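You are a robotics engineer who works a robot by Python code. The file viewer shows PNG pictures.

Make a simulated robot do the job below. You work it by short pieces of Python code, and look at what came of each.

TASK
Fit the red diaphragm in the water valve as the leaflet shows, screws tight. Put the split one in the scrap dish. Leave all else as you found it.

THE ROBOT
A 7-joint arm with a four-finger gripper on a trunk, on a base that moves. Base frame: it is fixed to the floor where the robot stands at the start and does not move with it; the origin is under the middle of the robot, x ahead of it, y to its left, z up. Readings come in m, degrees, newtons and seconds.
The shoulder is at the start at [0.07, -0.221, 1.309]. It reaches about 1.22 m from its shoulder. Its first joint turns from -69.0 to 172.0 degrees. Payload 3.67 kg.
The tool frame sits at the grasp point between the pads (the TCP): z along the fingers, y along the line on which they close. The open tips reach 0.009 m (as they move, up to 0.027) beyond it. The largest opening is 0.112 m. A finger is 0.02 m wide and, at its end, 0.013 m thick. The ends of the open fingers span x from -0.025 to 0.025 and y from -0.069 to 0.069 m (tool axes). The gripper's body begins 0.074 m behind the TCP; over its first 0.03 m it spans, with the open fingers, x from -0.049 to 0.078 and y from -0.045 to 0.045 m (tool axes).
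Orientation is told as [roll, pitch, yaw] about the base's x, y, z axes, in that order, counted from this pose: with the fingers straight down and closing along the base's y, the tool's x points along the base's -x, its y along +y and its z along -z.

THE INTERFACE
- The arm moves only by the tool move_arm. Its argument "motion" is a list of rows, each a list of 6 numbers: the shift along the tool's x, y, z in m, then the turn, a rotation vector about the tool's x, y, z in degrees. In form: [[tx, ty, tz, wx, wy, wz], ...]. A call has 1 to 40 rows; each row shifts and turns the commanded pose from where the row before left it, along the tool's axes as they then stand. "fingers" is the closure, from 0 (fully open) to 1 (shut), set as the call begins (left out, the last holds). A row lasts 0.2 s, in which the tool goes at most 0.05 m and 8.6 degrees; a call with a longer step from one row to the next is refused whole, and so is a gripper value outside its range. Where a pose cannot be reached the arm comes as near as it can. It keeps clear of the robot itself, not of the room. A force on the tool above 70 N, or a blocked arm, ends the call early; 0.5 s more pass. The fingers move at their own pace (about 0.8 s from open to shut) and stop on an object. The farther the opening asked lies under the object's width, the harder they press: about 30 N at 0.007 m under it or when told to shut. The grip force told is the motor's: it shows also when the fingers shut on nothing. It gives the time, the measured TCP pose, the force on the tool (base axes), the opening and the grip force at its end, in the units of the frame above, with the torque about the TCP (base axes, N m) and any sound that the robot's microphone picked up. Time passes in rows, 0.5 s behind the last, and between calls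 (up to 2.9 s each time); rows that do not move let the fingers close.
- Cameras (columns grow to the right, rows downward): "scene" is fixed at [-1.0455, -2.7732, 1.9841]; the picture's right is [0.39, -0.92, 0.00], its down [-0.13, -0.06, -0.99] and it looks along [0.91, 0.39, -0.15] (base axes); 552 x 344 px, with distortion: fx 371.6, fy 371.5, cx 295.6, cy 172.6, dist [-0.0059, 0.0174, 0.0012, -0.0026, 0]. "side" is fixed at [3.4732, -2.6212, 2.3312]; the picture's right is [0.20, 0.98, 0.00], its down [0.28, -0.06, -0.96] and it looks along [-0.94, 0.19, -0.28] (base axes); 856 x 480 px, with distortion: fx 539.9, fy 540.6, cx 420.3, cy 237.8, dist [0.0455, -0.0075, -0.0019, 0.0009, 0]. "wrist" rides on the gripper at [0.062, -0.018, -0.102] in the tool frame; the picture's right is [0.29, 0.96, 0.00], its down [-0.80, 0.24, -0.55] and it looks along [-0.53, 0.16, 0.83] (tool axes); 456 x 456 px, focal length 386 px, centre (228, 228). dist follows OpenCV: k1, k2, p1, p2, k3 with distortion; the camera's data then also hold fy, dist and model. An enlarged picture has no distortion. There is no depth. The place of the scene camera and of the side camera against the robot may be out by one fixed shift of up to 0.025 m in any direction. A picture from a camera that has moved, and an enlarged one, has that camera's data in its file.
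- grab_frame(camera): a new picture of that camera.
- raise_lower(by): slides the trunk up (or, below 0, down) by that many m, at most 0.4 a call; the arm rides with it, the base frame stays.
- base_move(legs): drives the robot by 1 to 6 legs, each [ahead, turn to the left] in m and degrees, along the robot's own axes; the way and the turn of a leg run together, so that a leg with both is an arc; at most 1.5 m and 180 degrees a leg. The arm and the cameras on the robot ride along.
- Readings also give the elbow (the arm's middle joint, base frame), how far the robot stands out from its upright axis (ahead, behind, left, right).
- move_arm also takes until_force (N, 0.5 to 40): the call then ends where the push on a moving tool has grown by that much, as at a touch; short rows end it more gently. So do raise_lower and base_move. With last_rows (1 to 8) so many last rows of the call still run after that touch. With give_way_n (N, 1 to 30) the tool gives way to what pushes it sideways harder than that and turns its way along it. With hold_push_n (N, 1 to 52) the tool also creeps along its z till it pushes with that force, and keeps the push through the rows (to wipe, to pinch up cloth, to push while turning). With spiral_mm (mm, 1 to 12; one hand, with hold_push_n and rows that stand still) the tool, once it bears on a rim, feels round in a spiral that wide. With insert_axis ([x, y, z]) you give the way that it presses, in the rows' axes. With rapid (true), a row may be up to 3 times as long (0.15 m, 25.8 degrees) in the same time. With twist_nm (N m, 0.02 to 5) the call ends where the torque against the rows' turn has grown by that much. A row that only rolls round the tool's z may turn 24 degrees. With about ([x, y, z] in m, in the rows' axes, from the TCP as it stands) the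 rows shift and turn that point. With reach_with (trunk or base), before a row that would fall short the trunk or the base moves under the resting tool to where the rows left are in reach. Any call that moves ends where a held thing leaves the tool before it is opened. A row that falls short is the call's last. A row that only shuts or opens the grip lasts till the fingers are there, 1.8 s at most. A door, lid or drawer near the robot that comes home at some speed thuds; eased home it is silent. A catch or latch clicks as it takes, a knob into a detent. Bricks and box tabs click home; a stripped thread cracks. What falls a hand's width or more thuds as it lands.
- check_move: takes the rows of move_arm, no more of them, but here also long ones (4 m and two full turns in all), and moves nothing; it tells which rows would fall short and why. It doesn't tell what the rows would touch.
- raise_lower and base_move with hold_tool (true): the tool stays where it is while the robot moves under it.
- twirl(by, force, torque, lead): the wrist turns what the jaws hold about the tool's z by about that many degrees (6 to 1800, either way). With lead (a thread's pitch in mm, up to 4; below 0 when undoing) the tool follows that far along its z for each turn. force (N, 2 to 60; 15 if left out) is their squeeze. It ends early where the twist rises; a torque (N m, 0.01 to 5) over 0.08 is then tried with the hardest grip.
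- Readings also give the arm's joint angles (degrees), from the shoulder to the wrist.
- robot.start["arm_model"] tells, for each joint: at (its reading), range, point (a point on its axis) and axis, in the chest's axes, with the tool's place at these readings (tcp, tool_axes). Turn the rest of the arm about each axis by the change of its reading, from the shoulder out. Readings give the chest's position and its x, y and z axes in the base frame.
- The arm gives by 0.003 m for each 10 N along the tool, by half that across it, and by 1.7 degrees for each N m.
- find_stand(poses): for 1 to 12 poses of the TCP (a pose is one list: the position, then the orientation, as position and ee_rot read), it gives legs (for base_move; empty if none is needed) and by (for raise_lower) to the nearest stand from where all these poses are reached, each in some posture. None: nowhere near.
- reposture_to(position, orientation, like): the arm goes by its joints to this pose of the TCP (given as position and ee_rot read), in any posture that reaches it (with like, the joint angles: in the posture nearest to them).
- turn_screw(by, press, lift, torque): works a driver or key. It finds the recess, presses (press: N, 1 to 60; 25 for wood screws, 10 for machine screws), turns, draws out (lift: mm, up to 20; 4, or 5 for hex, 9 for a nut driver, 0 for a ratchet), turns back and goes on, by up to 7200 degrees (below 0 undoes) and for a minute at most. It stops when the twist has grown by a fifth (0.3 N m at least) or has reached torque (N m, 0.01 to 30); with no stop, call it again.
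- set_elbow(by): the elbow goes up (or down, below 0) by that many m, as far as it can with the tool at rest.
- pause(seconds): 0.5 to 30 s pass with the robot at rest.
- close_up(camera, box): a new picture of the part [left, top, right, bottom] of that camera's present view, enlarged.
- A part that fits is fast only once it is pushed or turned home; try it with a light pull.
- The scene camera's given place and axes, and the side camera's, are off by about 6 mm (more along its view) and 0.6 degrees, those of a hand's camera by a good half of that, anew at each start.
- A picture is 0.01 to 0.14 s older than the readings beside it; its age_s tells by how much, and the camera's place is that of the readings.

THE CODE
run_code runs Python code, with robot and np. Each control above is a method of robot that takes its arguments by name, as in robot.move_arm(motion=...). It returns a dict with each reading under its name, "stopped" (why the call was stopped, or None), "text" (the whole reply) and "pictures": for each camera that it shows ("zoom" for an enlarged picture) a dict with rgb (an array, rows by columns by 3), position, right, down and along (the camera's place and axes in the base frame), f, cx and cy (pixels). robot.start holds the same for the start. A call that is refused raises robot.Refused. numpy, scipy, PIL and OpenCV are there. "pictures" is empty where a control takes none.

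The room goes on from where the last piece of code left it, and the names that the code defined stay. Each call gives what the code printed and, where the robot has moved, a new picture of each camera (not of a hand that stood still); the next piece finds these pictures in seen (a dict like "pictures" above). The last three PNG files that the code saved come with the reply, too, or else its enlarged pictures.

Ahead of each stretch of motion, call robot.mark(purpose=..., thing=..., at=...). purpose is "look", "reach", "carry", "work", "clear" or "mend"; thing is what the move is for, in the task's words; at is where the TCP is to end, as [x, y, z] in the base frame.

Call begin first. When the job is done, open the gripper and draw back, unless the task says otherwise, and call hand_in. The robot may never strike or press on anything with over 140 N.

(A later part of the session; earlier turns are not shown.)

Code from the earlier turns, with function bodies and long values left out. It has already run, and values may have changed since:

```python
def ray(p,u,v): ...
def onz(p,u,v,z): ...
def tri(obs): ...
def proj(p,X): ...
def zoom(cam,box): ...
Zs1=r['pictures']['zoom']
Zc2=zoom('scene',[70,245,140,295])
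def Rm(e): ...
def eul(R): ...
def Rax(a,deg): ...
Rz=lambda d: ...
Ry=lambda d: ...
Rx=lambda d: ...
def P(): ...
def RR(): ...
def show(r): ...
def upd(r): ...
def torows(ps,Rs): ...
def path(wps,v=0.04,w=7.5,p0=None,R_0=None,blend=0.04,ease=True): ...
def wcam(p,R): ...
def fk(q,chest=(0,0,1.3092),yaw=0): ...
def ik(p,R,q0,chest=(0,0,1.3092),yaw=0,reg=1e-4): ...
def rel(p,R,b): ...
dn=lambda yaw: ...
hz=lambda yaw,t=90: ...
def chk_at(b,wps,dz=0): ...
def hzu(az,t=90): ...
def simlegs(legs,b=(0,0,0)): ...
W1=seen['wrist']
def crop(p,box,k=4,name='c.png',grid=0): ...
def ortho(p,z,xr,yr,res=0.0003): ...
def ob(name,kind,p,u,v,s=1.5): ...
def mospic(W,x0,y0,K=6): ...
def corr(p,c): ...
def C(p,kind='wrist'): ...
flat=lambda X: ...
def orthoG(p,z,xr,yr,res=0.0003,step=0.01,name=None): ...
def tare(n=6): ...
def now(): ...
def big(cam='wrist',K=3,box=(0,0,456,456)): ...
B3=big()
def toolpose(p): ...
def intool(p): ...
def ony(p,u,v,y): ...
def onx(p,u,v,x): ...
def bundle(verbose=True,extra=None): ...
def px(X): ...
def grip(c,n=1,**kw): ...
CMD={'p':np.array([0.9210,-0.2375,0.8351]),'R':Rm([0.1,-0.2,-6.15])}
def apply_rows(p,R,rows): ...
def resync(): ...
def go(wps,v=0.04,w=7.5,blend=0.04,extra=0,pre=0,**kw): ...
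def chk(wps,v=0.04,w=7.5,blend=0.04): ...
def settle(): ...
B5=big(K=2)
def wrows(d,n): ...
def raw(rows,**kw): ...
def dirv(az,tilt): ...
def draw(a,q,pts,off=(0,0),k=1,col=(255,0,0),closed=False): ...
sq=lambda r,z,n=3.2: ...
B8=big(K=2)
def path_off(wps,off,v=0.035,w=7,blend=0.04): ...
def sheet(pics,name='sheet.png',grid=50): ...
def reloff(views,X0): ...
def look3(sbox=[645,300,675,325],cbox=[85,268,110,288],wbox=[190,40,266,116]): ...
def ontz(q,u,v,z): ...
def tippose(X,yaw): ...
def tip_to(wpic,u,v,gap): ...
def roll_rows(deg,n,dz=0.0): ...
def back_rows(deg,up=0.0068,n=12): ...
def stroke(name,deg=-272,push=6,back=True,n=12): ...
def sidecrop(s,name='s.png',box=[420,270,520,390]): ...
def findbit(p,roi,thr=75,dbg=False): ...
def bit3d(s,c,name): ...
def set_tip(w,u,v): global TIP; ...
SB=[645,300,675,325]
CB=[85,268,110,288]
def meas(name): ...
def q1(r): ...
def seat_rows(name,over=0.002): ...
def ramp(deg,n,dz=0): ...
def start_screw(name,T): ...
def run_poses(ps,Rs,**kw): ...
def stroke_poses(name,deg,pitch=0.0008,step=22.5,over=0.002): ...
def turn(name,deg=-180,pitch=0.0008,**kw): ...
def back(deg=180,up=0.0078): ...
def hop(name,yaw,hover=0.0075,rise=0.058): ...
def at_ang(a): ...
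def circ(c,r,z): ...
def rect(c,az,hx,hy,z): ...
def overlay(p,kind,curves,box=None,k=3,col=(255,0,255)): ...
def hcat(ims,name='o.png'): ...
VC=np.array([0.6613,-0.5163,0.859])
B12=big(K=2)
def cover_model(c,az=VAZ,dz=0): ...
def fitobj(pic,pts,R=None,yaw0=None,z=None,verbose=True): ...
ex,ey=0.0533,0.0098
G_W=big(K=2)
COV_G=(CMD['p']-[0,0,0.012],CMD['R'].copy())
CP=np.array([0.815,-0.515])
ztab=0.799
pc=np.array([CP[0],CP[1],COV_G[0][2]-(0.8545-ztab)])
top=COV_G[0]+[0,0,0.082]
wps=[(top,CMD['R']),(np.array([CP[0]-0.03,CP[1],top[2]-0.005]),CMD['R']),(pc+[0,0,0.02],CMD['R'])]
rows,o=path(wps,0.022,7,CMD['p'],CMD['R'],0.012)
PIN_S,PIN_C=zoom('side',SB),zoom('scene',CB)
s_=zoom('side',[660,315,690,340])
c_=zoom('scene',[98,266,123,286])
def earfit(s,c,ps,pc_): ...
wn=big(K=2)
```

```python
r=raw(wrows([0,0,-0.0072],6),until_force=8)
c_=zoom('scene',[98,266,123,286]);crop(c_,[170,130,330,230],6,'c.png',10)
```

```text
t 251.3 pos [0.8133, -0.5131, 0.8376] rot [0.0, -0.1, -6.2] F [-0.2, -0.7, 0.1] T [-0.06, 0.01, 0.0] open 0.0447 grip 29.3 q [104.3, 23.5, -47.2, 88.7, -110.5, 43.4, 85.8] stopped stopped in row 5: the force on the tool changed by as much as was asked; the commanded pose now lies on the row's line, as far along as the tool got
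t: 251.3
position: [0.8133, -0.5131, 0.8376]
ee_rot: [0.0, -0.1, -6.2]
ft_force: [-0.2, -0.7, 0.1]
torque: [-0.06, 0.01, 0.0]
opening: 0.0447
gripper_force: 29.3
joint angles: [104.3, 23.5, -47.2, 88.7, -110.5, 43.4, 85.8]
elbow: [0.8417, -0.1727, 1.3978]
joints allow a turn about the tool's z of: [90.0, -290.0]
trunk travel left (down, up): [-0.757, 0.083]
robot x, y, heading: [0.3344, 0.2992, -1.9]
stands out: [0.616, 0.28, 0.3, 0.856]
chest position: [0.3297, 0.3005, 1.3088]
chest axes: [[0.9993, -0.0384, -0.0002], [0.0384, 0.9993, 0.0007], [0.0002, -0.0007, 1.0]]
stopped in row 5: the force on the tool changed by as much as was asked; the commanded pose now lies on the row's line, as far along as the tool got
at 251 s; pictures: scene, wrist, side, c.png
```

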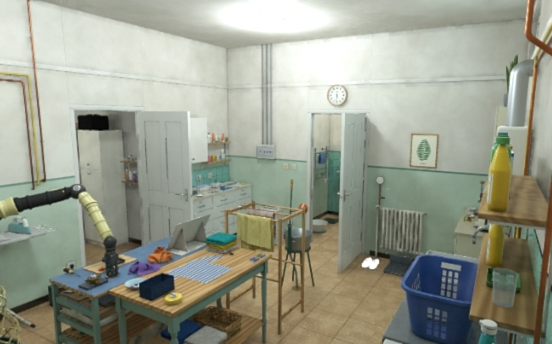

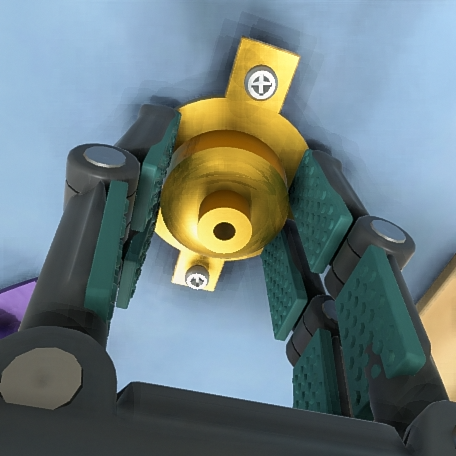

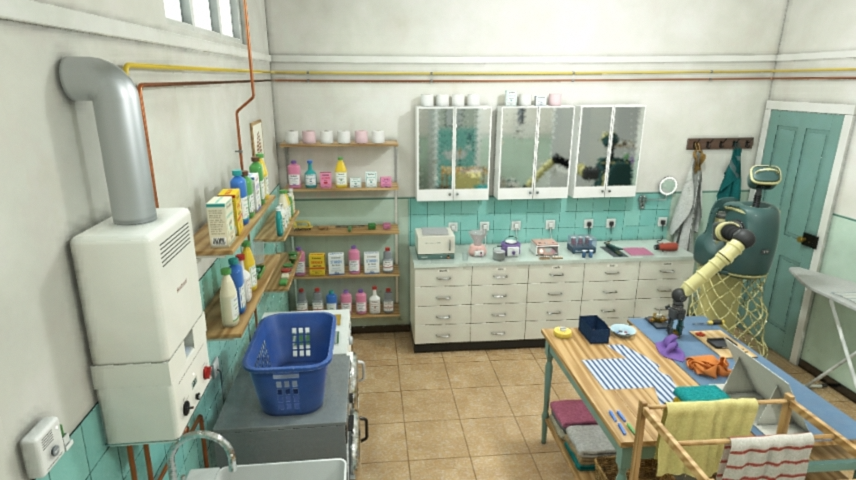

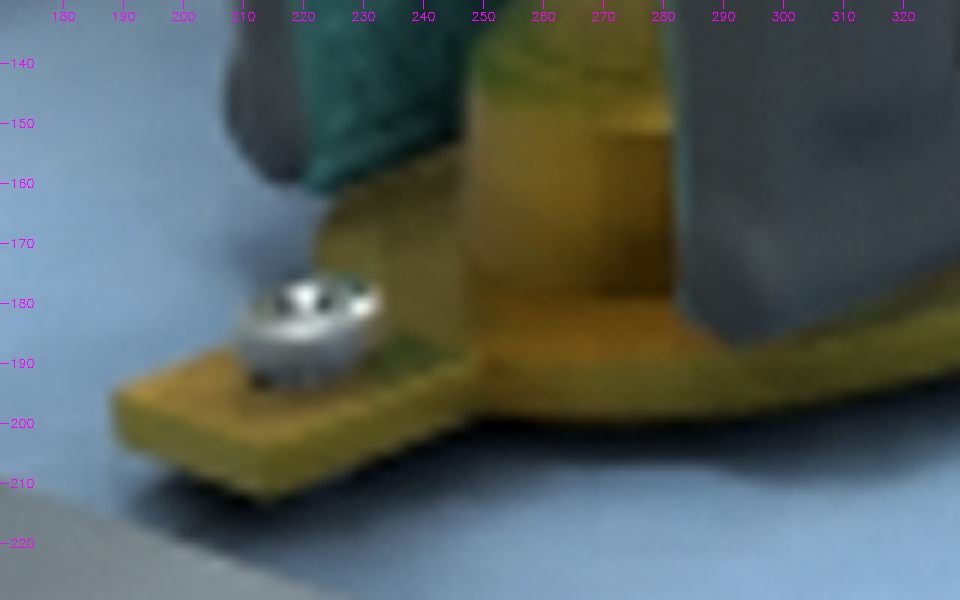

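```python
CMD['p']=np.array([0.8137,-0.5132,0.8376]);CMD['R']=COV_G[1].copy();COV_T=(CMD['p'].copy(),CMD['R'].copy())
robot.mark(purpose='clear',thing='valve cover',at=(CMD['p']+[0,0,0.05]).tolist())
grip(0.5)
m=[circ(VC,0.035,0.8545),circ(VC,0.028,0.8545),circ(VC,0.017,0.865),circ(VC,0.017,0.853),circ(VC,0.020,0.852),circ(VC,0.003,0.903)]
hcat([overlay(PIN_S,'side',m,[300,170,540,400]),overlay(PIN_C,'scene',m,[70,50,350,260])])
```

```text
t 251.9 pos [0.8134, -0.5132, 0.837] rot [0.0, 0.0, -6.1] F [0.8, 0.3, 0.2] T [-0.01, 0.0, 0.01] open 0.0555 grip 0.0 q [104.2, 23.5, -47.1, 88.7, -110.4, 43.4, 85.8] stopped None
at 252 s; pictures: scene, wrist, side, o.png
```

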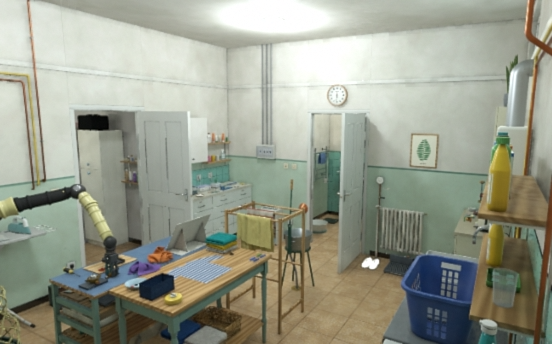

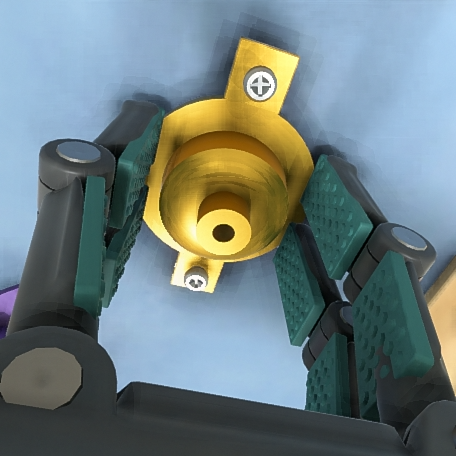

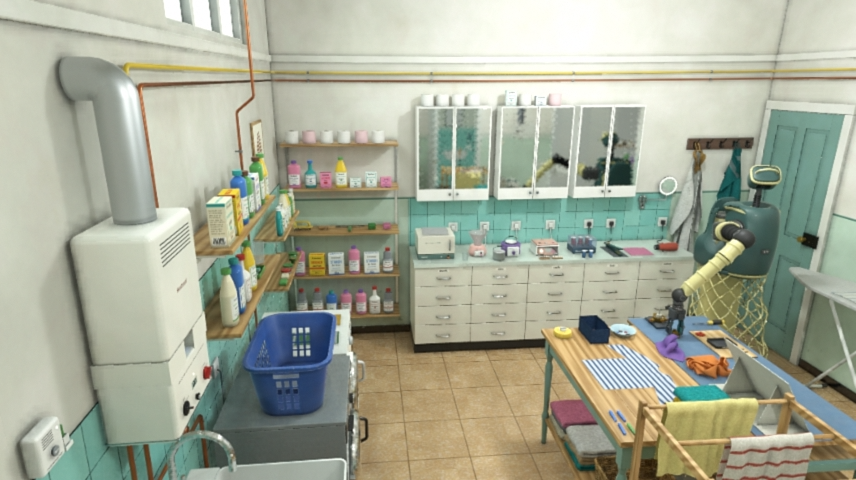

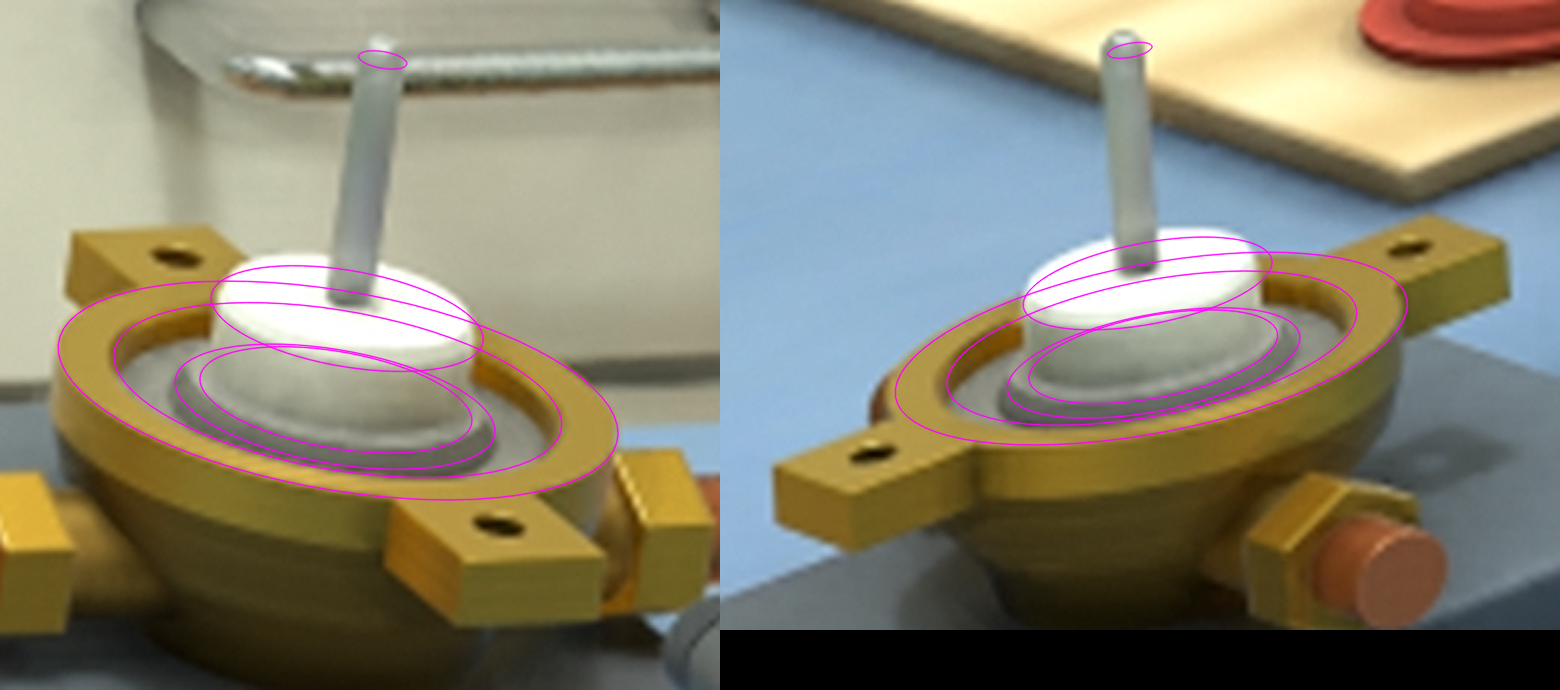

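```python
pp_=COV_G[0]-[0,0,0.0035]
robot.mark(purpose='reach',thing='push pin',at=pp_.tolist())
go([(CMD['p']+[-0.004,0,0.06],CMD['R']),(pp_+[0.05,-0.003,0.04],CMD['R']),(pp_+[0,0,0.022],CMD['R'])],v=0.035,blend=0.025,extra=1)
B13=big(K=2);crop(B13,[200,0,700,600],2,'b.png',20)
```

```text
t 254.2 pos [0.6603, -0.5168, 0.9052] rot [-0.1, -0.1, -6.3] F [0.0, 0.4, -0.2] T [0.04, 0.01, 0.01] open 0.0555 grip 0.1 q [116.3, 29.3, -55.2, 103.6, -109.1, 40.4, 67.5] stopped None
   meas-cmd mm [ 0.2 -1.  -1.5] deg [-0.11 -0.09 -0.1 ]
at 254 s; pictures: scene, wrist, side, b.png
```

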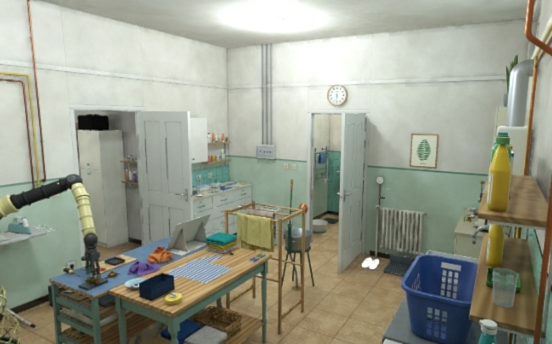

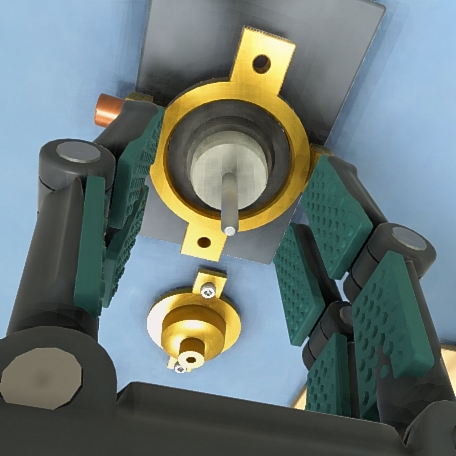

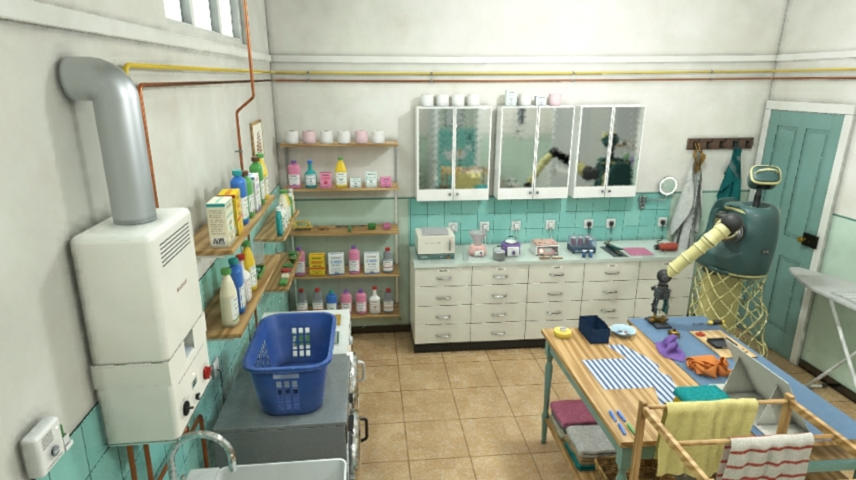

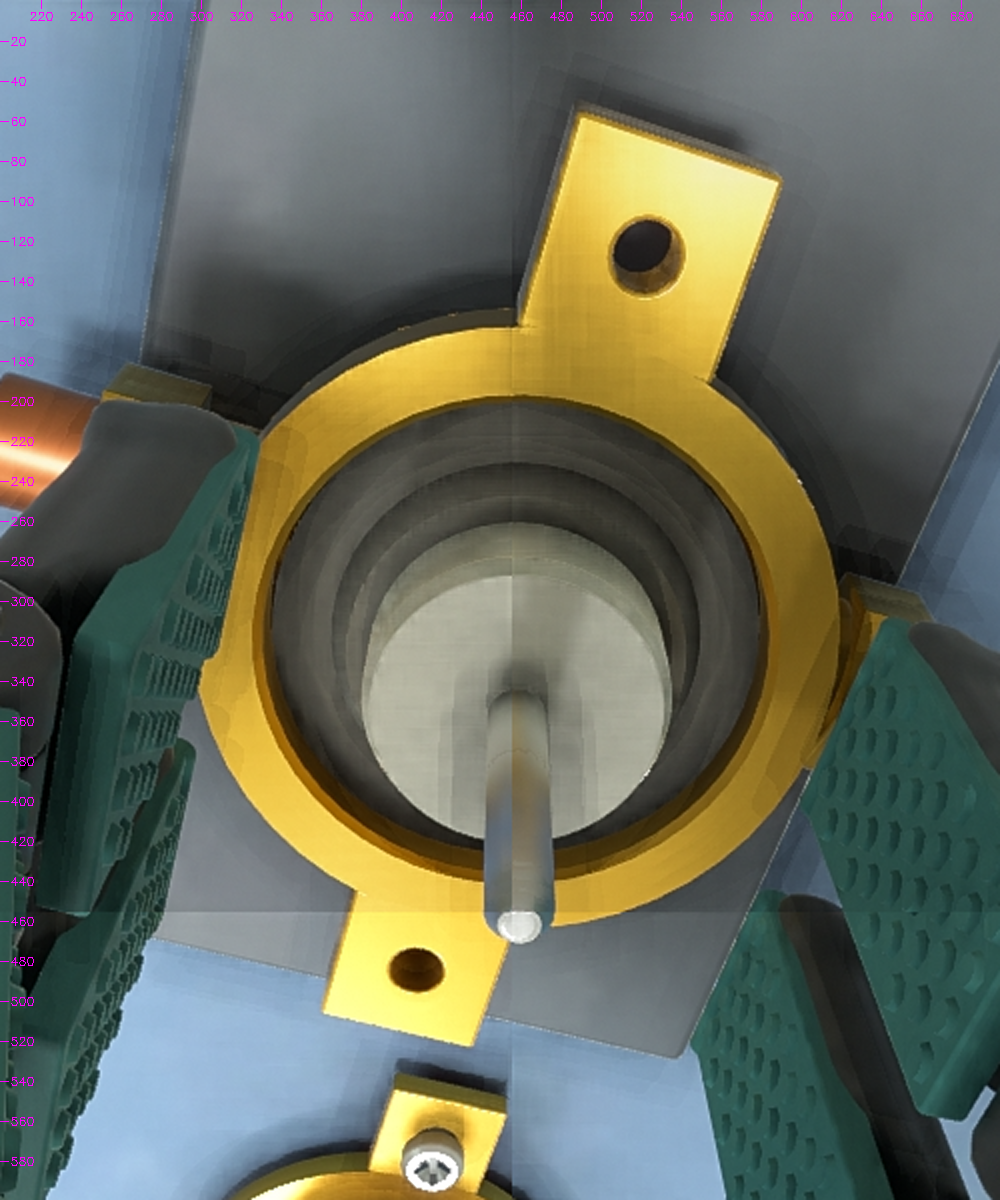

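```python
def body(pic,c,holes=None,extra=[]):
    pts=[((-ex,-ey,0),c[0]),((-ex,ey,0),c[1]),((ex,-ey,0),c[2]),((ex,ey,0),c[3])]
    if holes: pts+=[((-0.043,0,0),holes[0]),((0.043,0,0),holes[1])]
    return fitobj(pic,[(a,b) for a,b in pts+extra if b is not None])
relv,az=body(B13,[(488.5,54.5),(591,89.5),(361,506),(436,523)],[(523,128),(407.5,484)],[((0,0,0.0505),(459,462))])
VCMD=CMD['p']+relv;print('rim centre in command frame',VCMD)
go([(VCMD+[0,0,0.0277],CMD['R'])],v=0.012,fingers=0.58)
grip(0.82)
PIN_G=CMD['p'].copy();PG_W=robot.grab_frame(camera='wrist')['pictures']['wrist']
s_=zoom('side',SB);c_=zoom('scene',CB);sheet([PG_W,s_,c_])
```

```text
rel [ 0.0003  0.0016 -0.05  ] az -6.11 res [ 0.9  0.1 -0.2 -1.2 -0.6  1.2 -0.9  1.1 -1.   1.5  0.7  0.3  0.8 -2.
  0. ]
rim centre in command frame [ 0.66044484 -0.51423868  0.85671016]
t 255.0 pos [0.6602, -0.5142, 0.8839] rot [0.0, 0.0, -6.3] F [0.0, -0.3, 0.0] T [0.0, -0.01, 0.01] open 0.0468 grip 0.0 q [114.9, 30.3, -53.3, 103.0, -107.8, 39.2, 66.6] stopped None
   meas-cmd mm [-0.2  0.  -0.5] deg [ 0.   0.  -0.1]
t 255.5 pos [0.6601, -0.5138, 0.8843] rot [0.0, 0.0, -6.3] F [-0.7, 0.5, 0.7] T [0.03, -0.01, -0.01] open 0.0305 grip 29.2 q [114.9, 30.3, -53.4, 103.1, -107.8, 39.2, 66.6] stopped None
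at 256 s; pictures: scene, wrist, side, sheet.png
```

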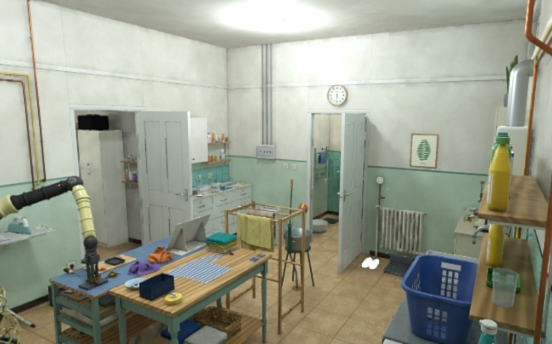

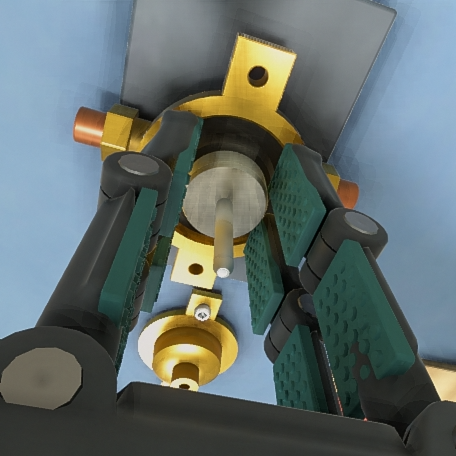

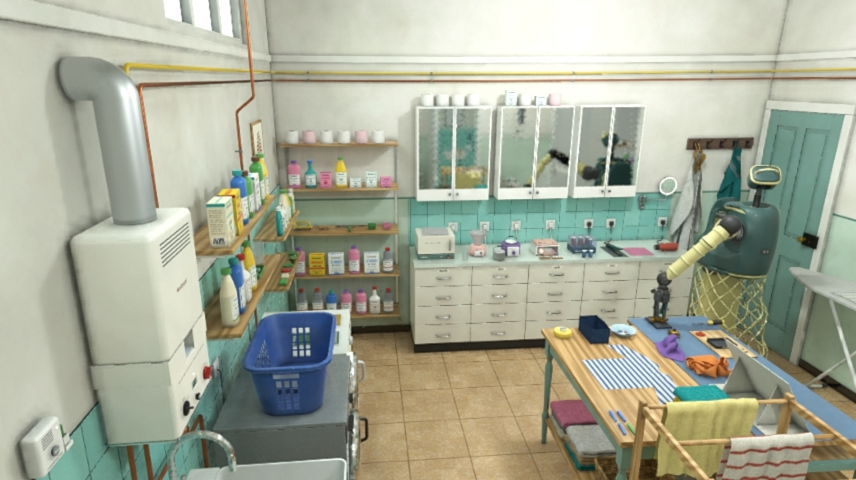

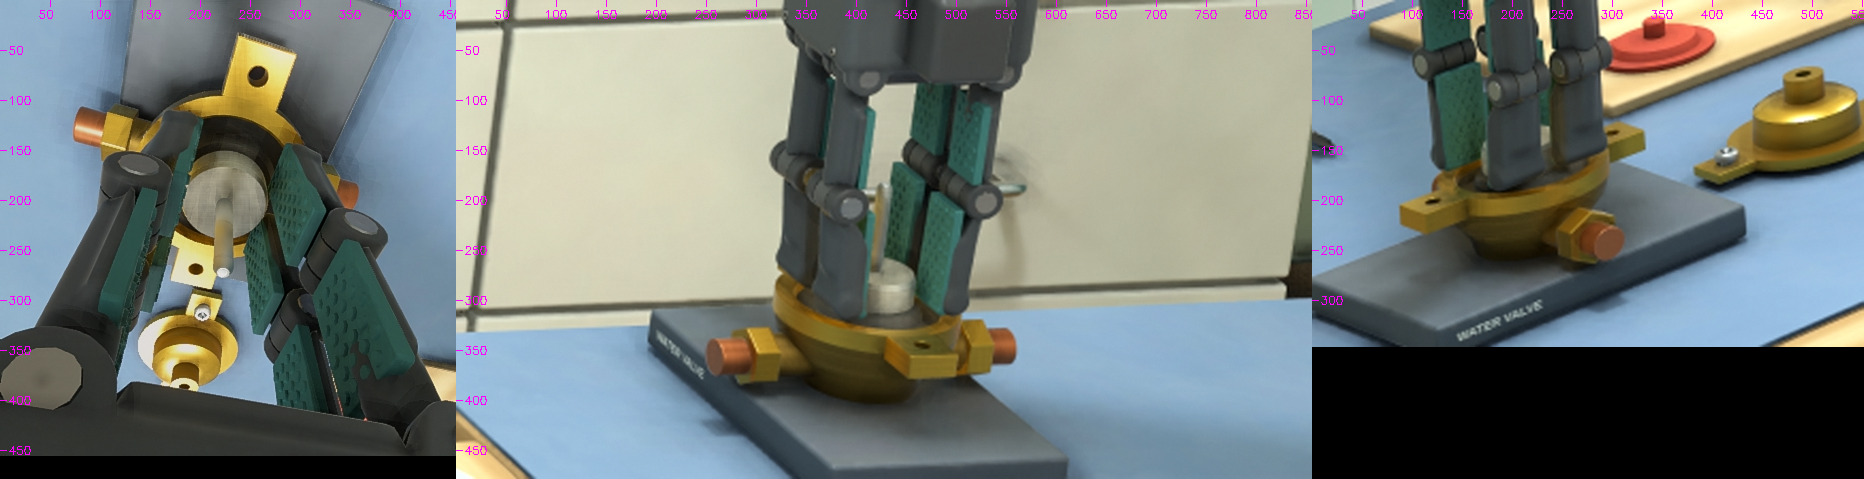

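```python
pin_t=np.array([0.655,-0.385,PIN_G[2]-0.0565])
robot.mark(purpose='carry',thing='push pin',at=pin_t.tolist())
go([(PIN_G+[0,0,0.036],CMD['R']),(np.array([0.655,-0.39,PIN_G[2]+0.025]),CMD['R']),(pin_t+[0,0,0.01],CMD['R'])],v=0.025,blend=0.015)
s_=zoom('side',[645,300,690,330]);c_=zoom('scene',[75,262,115,292]);sheet([s_,c_])
```

```text
t 258.2 pos [0.6544, -0.3842, 0.8402] rot [0.0, 0.0, -6.3] F [-0.3, 0.1, -0.8] T [-0.01, 0.01, 0.0] open 0.0305 grip 29.2 q [118.5, 29.7, -43.0, 116.8, -91.0, 25.2, 49.6] stopped None
   meas-cmd mm [-0.6  0.8  2.3] deg [ 0.   0.  -0.1]
at 258 s; pictures: scene, wrist, side, sheet.png
```

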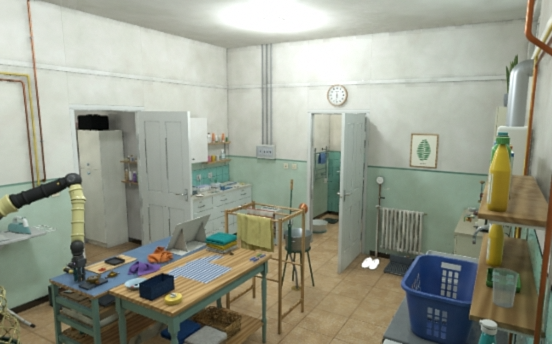

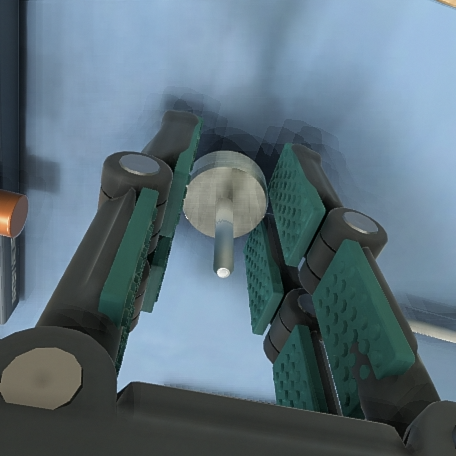

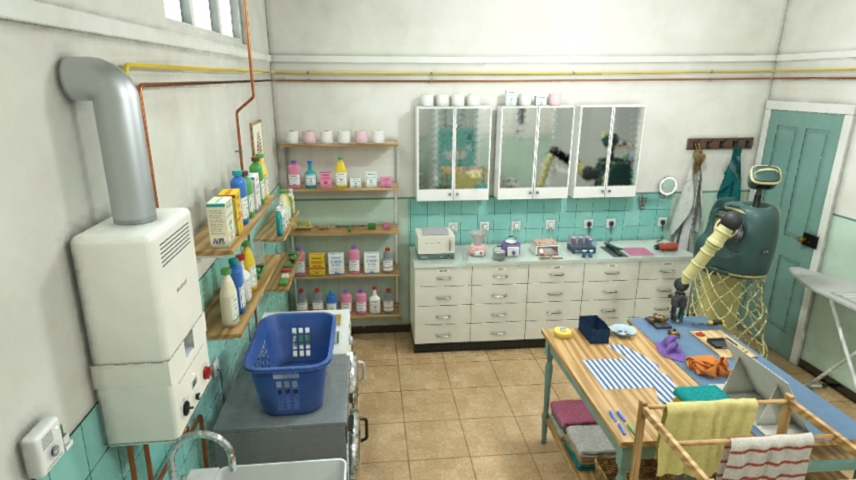

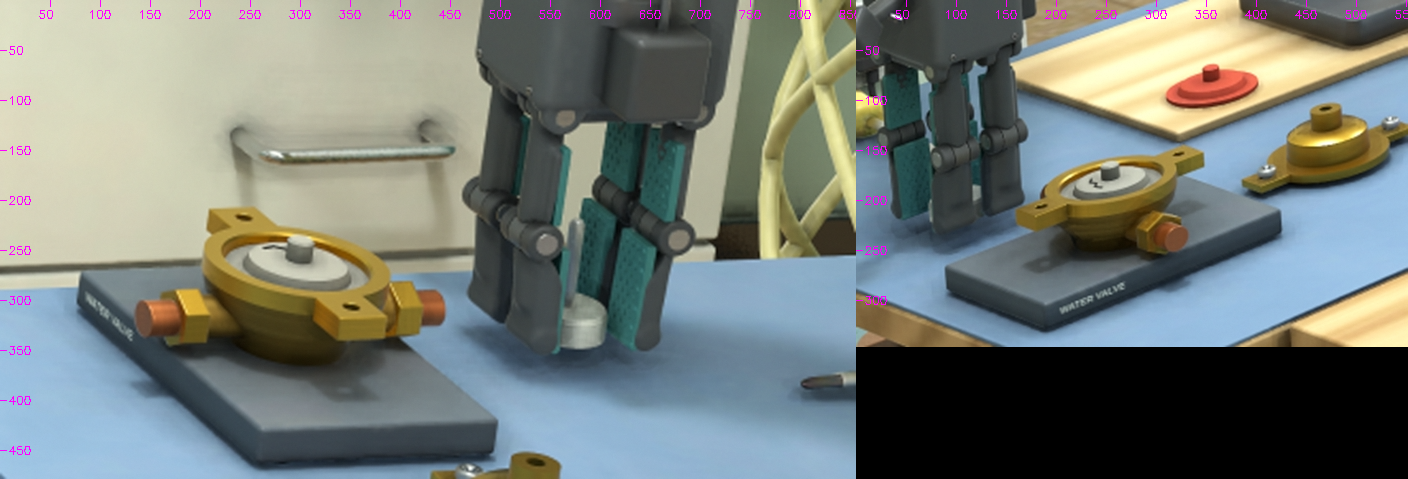

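```python
OLD_S,OLD_C=zoom('side',SB),zoom('scene',CB)
r=raw(wrows([0,0,-0.005],1)+wrows([0,0,-0.012],8),until_force=3)
CMD['R']=COV_G[1].copy();CMD['p']=np.array([0.655,-0.385,P()[2]]);PIN_T=CMD['p'].copy()
robot.mark(purpose='clear',thing='push pin',at=(PIN_T+[0,0,0.06]).tolist())
grip(0.6)
for w,pic,u,v in[(0.112,W1,414,197),(0.0605,B12,655,317),(0.0555,B13,645,309),(0.0467,B3,928,453),(0.0447,G_W,615,299),(0.032,B8,577,289),(0.0268,B5,563,284)]:
    print(w,onx(C(intool(pic)),u,v,0.0245).round(4))
m=[circ(VC,0.035,0.8545),circ(VC,0.005,0.8635),circ(VC,0.005,0.855),circ(VC,0.0185,0.855)]
hcat([overlay(OLD_S,'side',m,[300,220,540,380]),overlay(OLD_C,'scene',m,[100,100,330,230])])
```

```text
t 259.9 pos [0.6543, -0.3833, 0.8287] rot [0.0, 0.0, -6.3] F [0.3, 0.7, -0.5] T [-0.01, -0.01, 0.0] open 0.0305 grip 28.2 q [117.7, 30.3, -42.1, 116.3, -89.8, 24.9, 48.6] stopped stopped in row 6: the force on the tool changed by as much as was asked; the commanded pose now lies on the row's line, as far along as the tool got
t: 259.9
position: [0.6543, -0.3833, 0.8287]
ee_rot: [0.0, 0.0, -6.3]
ft_force: [0.3, 0.7, -0.5]
torque: [-0.01, -0.01, 0.0]
opening: 0.0305
gripper_force: 28.2
joint angles: [117.7, 30.3, -42.1, 116.3, -89.8, 24.9, 48.6]
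elbow: [0.7806, -0.2207, 1.4858]
joints allow a turn about the tool's z of: [120.0, -220.0]
trunk travel left (down, up): [-0.757, 0.083]
robot x, y, heading: [0.3344, 0.2992, -1.9]
stands out: [0.563, 0.28, 0.3, 0.743]
chest position: [0.3297, 0.3005, 1.3084]
chest axes: [[0.9993, -0.0384, -0.0002], [0.0384, 0.9993, 0.0007], [0.0002, -0.0007, 1.0]]
stopped in row 6: the force on the tool changed by as much as was asked; the commanded pose now lies on the row's line, as far along as the tool got
t 260.6 pos [0.6539, -0.3849, 0.8286] rot [0.0, 0.0, -6.3] F [0.1, 0.2, -0.4] T [0.05, 0.04, -0.01] open 0.0442 grip 0.0 q [117.6, 30.4, -42.1, 116.2, -90.0, 24.9, 48.8] stopped None
0.112 [0.0245 0.0592 0.0083]
0.0605 [0.0245 0.0306 0.0218]
0.0555 [0.0245 0.0293 0.0245]
0.0467 [0.0245 0.0241 0.0242]
0.0447 [0.0245 0.0236 0.0252]
0.032 [0.0245 0.0162 0.0247]
0.0268 [0.0245 0.0136 0.0252]
at 261 s; pictures: scene, wrist, side, o.png
```

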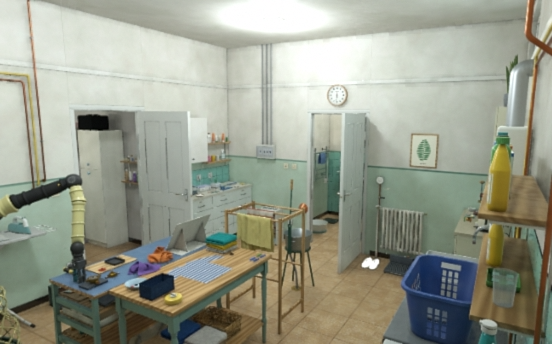

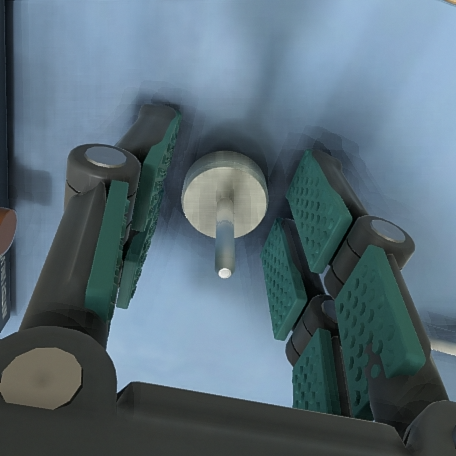

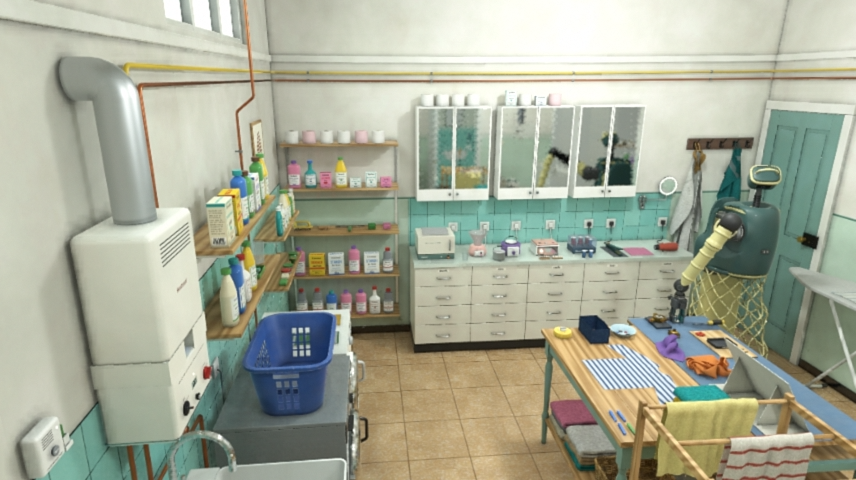

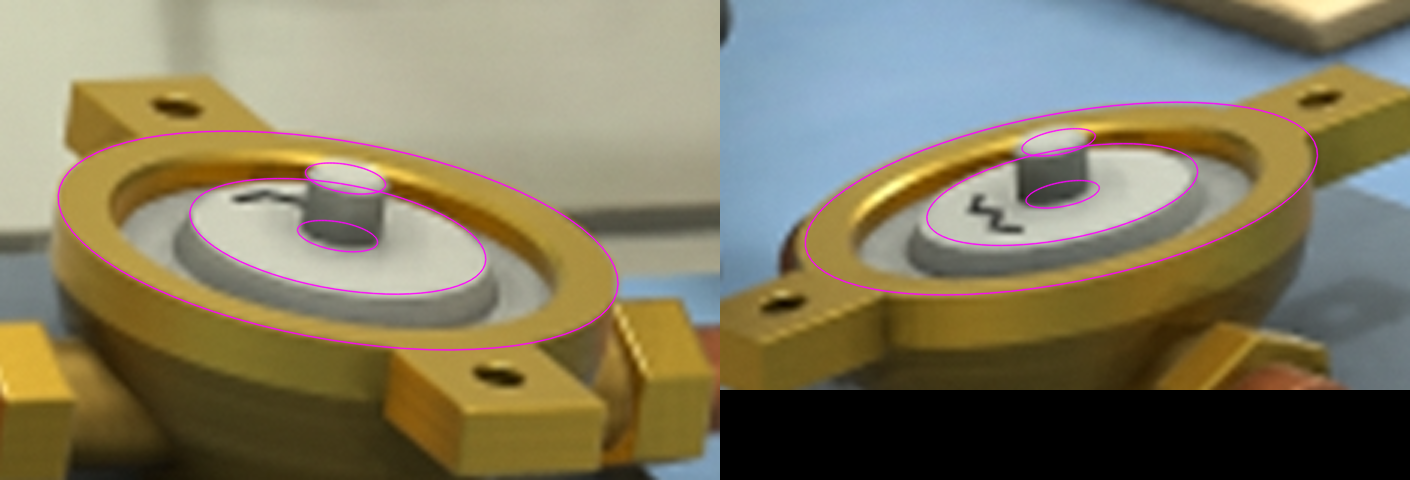

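```python
xo=CMD['R']@np.array([-0.015,0,0])
pd=VCMD+xo+[0,0,0.028]
robot.mark(purpose='reach',thing='split diaphragm',at=pd.tolist())
go([(PIN_T+[0,0,0.082],CMD['R']),(pd+[0,0.02,0.028],CMD['R']),(pd+[0,0,0.018],CMD['R'])],v=0.032,blend=0.02,extra=1)
B14=big(K=2);crop(B14,[200,0,700,560],2,'b.png',20)
```

```text
t 263.0 pos [0.6762, -0.5168, 0.9009] rot [0.2, 0.0, -6.1] F [-0.5, -0.2, 0.6] T [0.02, 0.03, 0.01] open 0.0442 grip 0.1 q [115.4, 28.5, -54.2, 102.5, -109.6, 40.7, 69.7] stopped None
   meas-cmd mm [ 0.8 -0.9 -1.8] deg [ 0.2  -0.02  0.1 ]
at 263 s; pictures: scene, wrist, side, b.png
```

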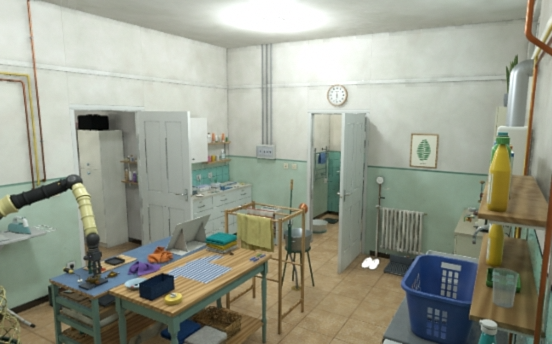

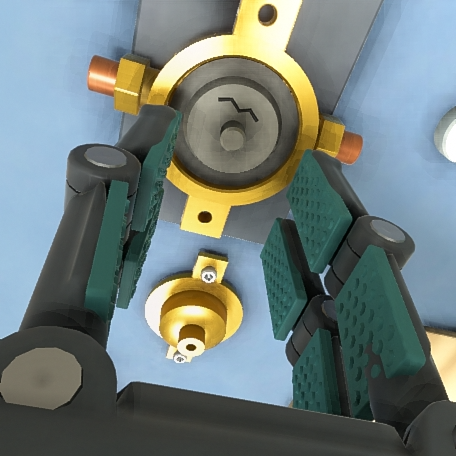

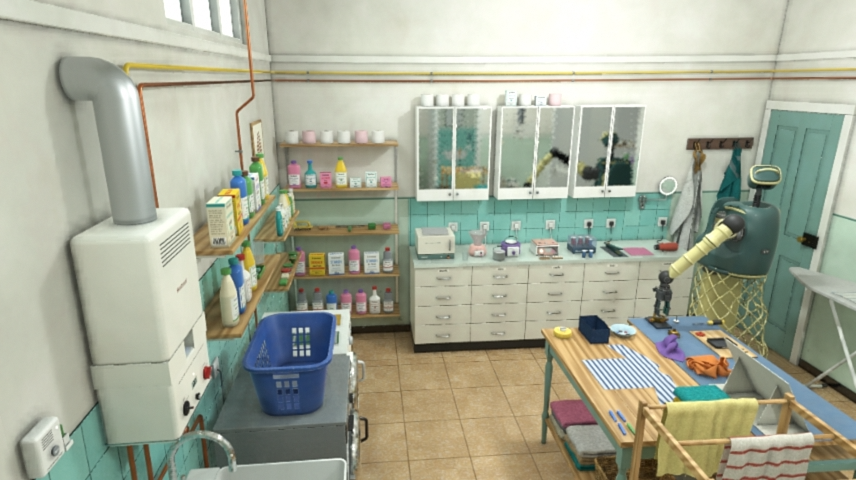

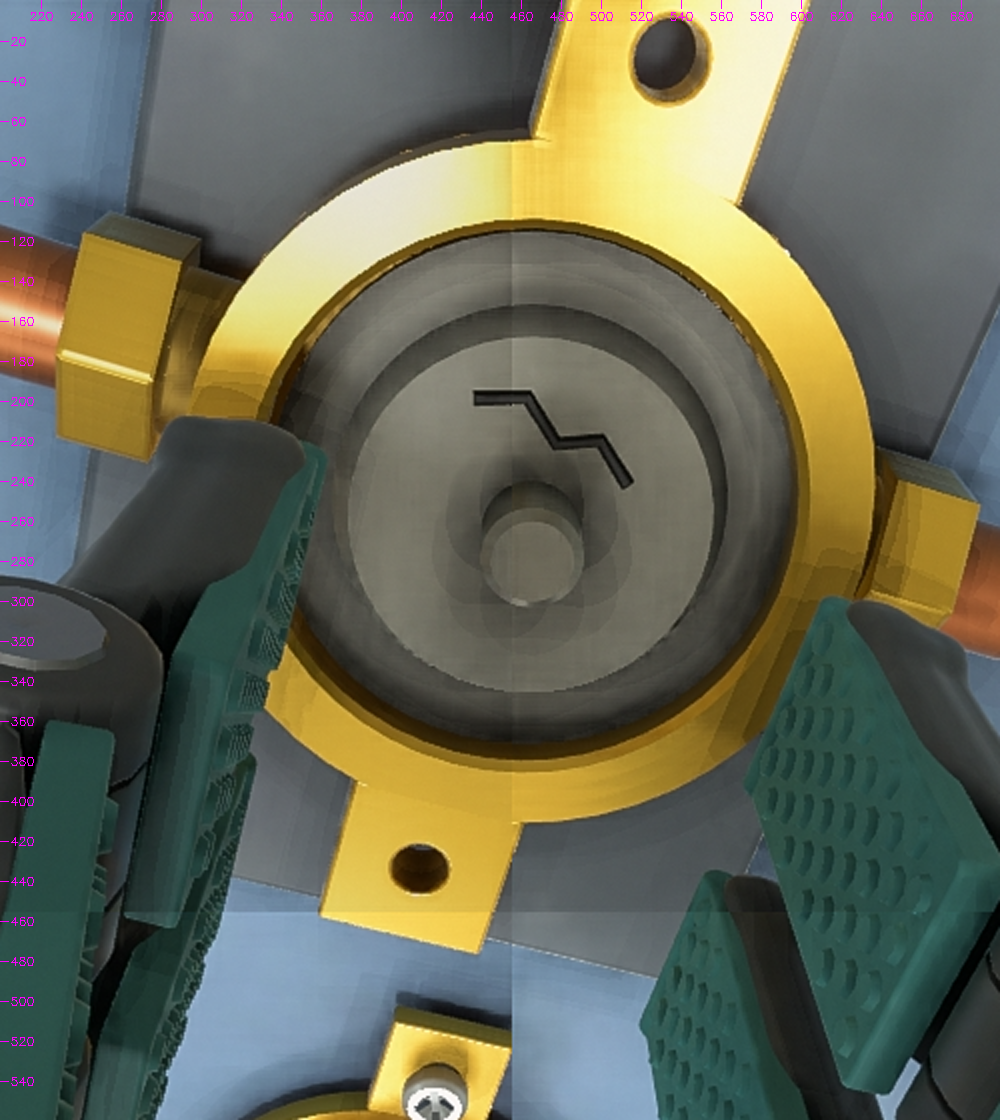

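```python
relv,az=body(B14,[None,None,(359.5,457),(439,476)],[(535,29),(409,434)],[((0,0,0.009),(465.5,280.5))])
VCMD=CMD['p']+relv;print(VCMD)
pd=VCMD+xo+[0,0,0.028]
go([(pd,CMD['R'])],v=0.008,fingers=0.8)
grip(0.96)
OLD_G=CMD['p'].copy();OG_W=big(K=2)
s_=zoom('side',SB);c_=zoom('scene',CB);sheet([s_,c_]);crop(OG_W,[150,0,750,560],1,'b.png',50)
```

```text
rel [-0.0163 -0.0002 -0.0471] az -6.2 res [-0.2  1.6 -0.4  1.5  0.5  1.4  1.2 -0.8 -1.1 -3.5 -0. ]
[ 0.65901314 -0.51607197  0.85565141]
t 264.0 pos [0.6749, -0.5184, 0.8839] rot [0.2, 0.0, -6.0] F [0.5, -0.4, -0.2] T [0.0, 0.0, 0.01] open 0.0224 grip 0.1 q [113.9, 29.7, -52.9, 101.4, -108.7, 40.1, 69.0] stopped None
   meas-cmd mm [ 1.  -0.7  0.2] deg [ 0.2  -0.02  0.2 ]
t 265.1 pos [0.6745, -0.5169, 0.8834] rot [0.1, -0.1, -6.2] F [0.6, 1.7, -0.4] T [0.12, 0.07, 0.02] open 0.0101 grip 20.0 q [114.0, 29.6, -52.9, 101.6, -108.6, 40.0, 68.9] stopped None
at 265 s; pictures: scene, wrist, side, sheet.png, b.png
```

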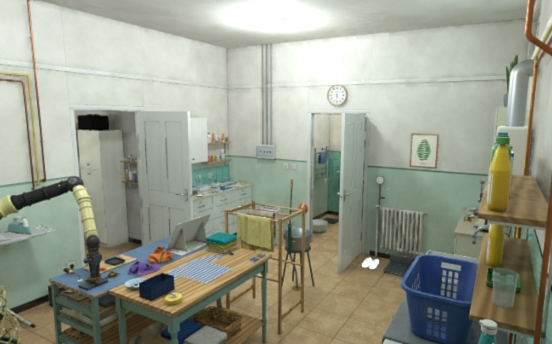

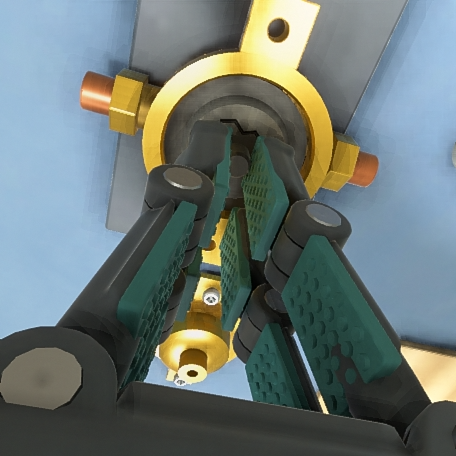

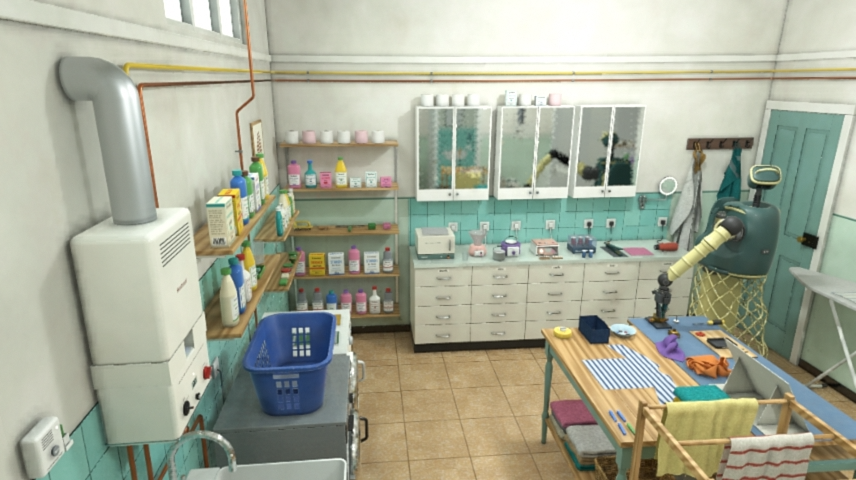

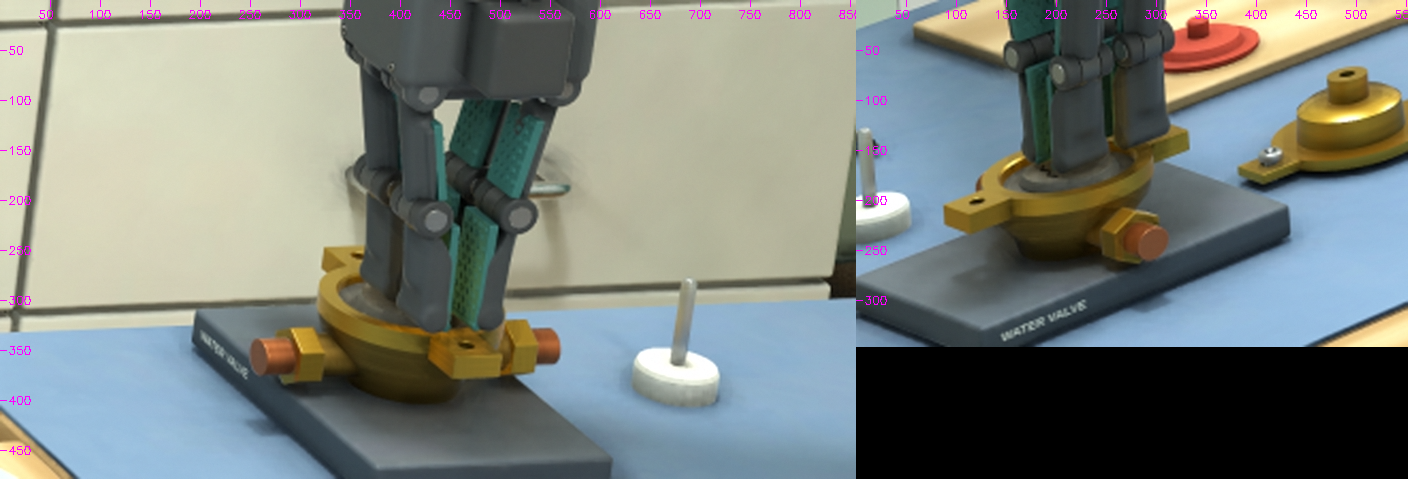

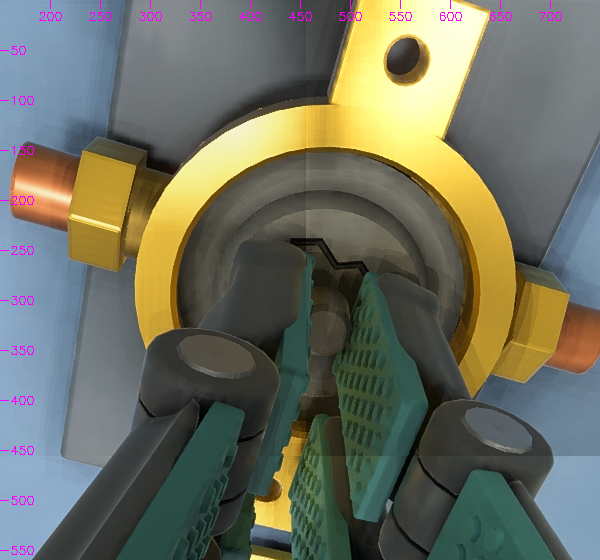

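```python
dish=np.array([0.992,-0.338,0.810]);pdish=dish+xo+[0,0,0.0385]
robot.mark(purpose='carry',thing='split diaphragm',at=pdish.tolist())
wps=[(OLD_G+[0,0.0008,0.04],CMD['R']),(pdish+[-0.012,-0.006,0.06],CMD['R']),(pdish+[0,0,0.012],CMD['R'])]
chk(wps,v=0.035,blend=0.02)
go(wps,v=0.035,blend=0.02)
s_=zoom('side',[685,320,765,365]);c_=zoom('scene',[80,250,135,292]);sheet([s_,c_])
```

```text
14 every row is in reach
t 269.1 pos [1.0067, -0.3409, 0.8585] rot [0.0, -0.1, -6.2] F [0.0, -0.2, -0.3] T [0.03, -0.01, -0.03] open 0.0101 grip 19.5 q [103.2, 3.3, -44.8, 86.7, -111.4, 46.8, 108.1] stopped None
   meas-cmd mm [-0.2 -1.3 -2. ] deg [-0.01 -0.1  -0.  ]
at 269 s; pictures: scene, wrist, side, sheet.png
```

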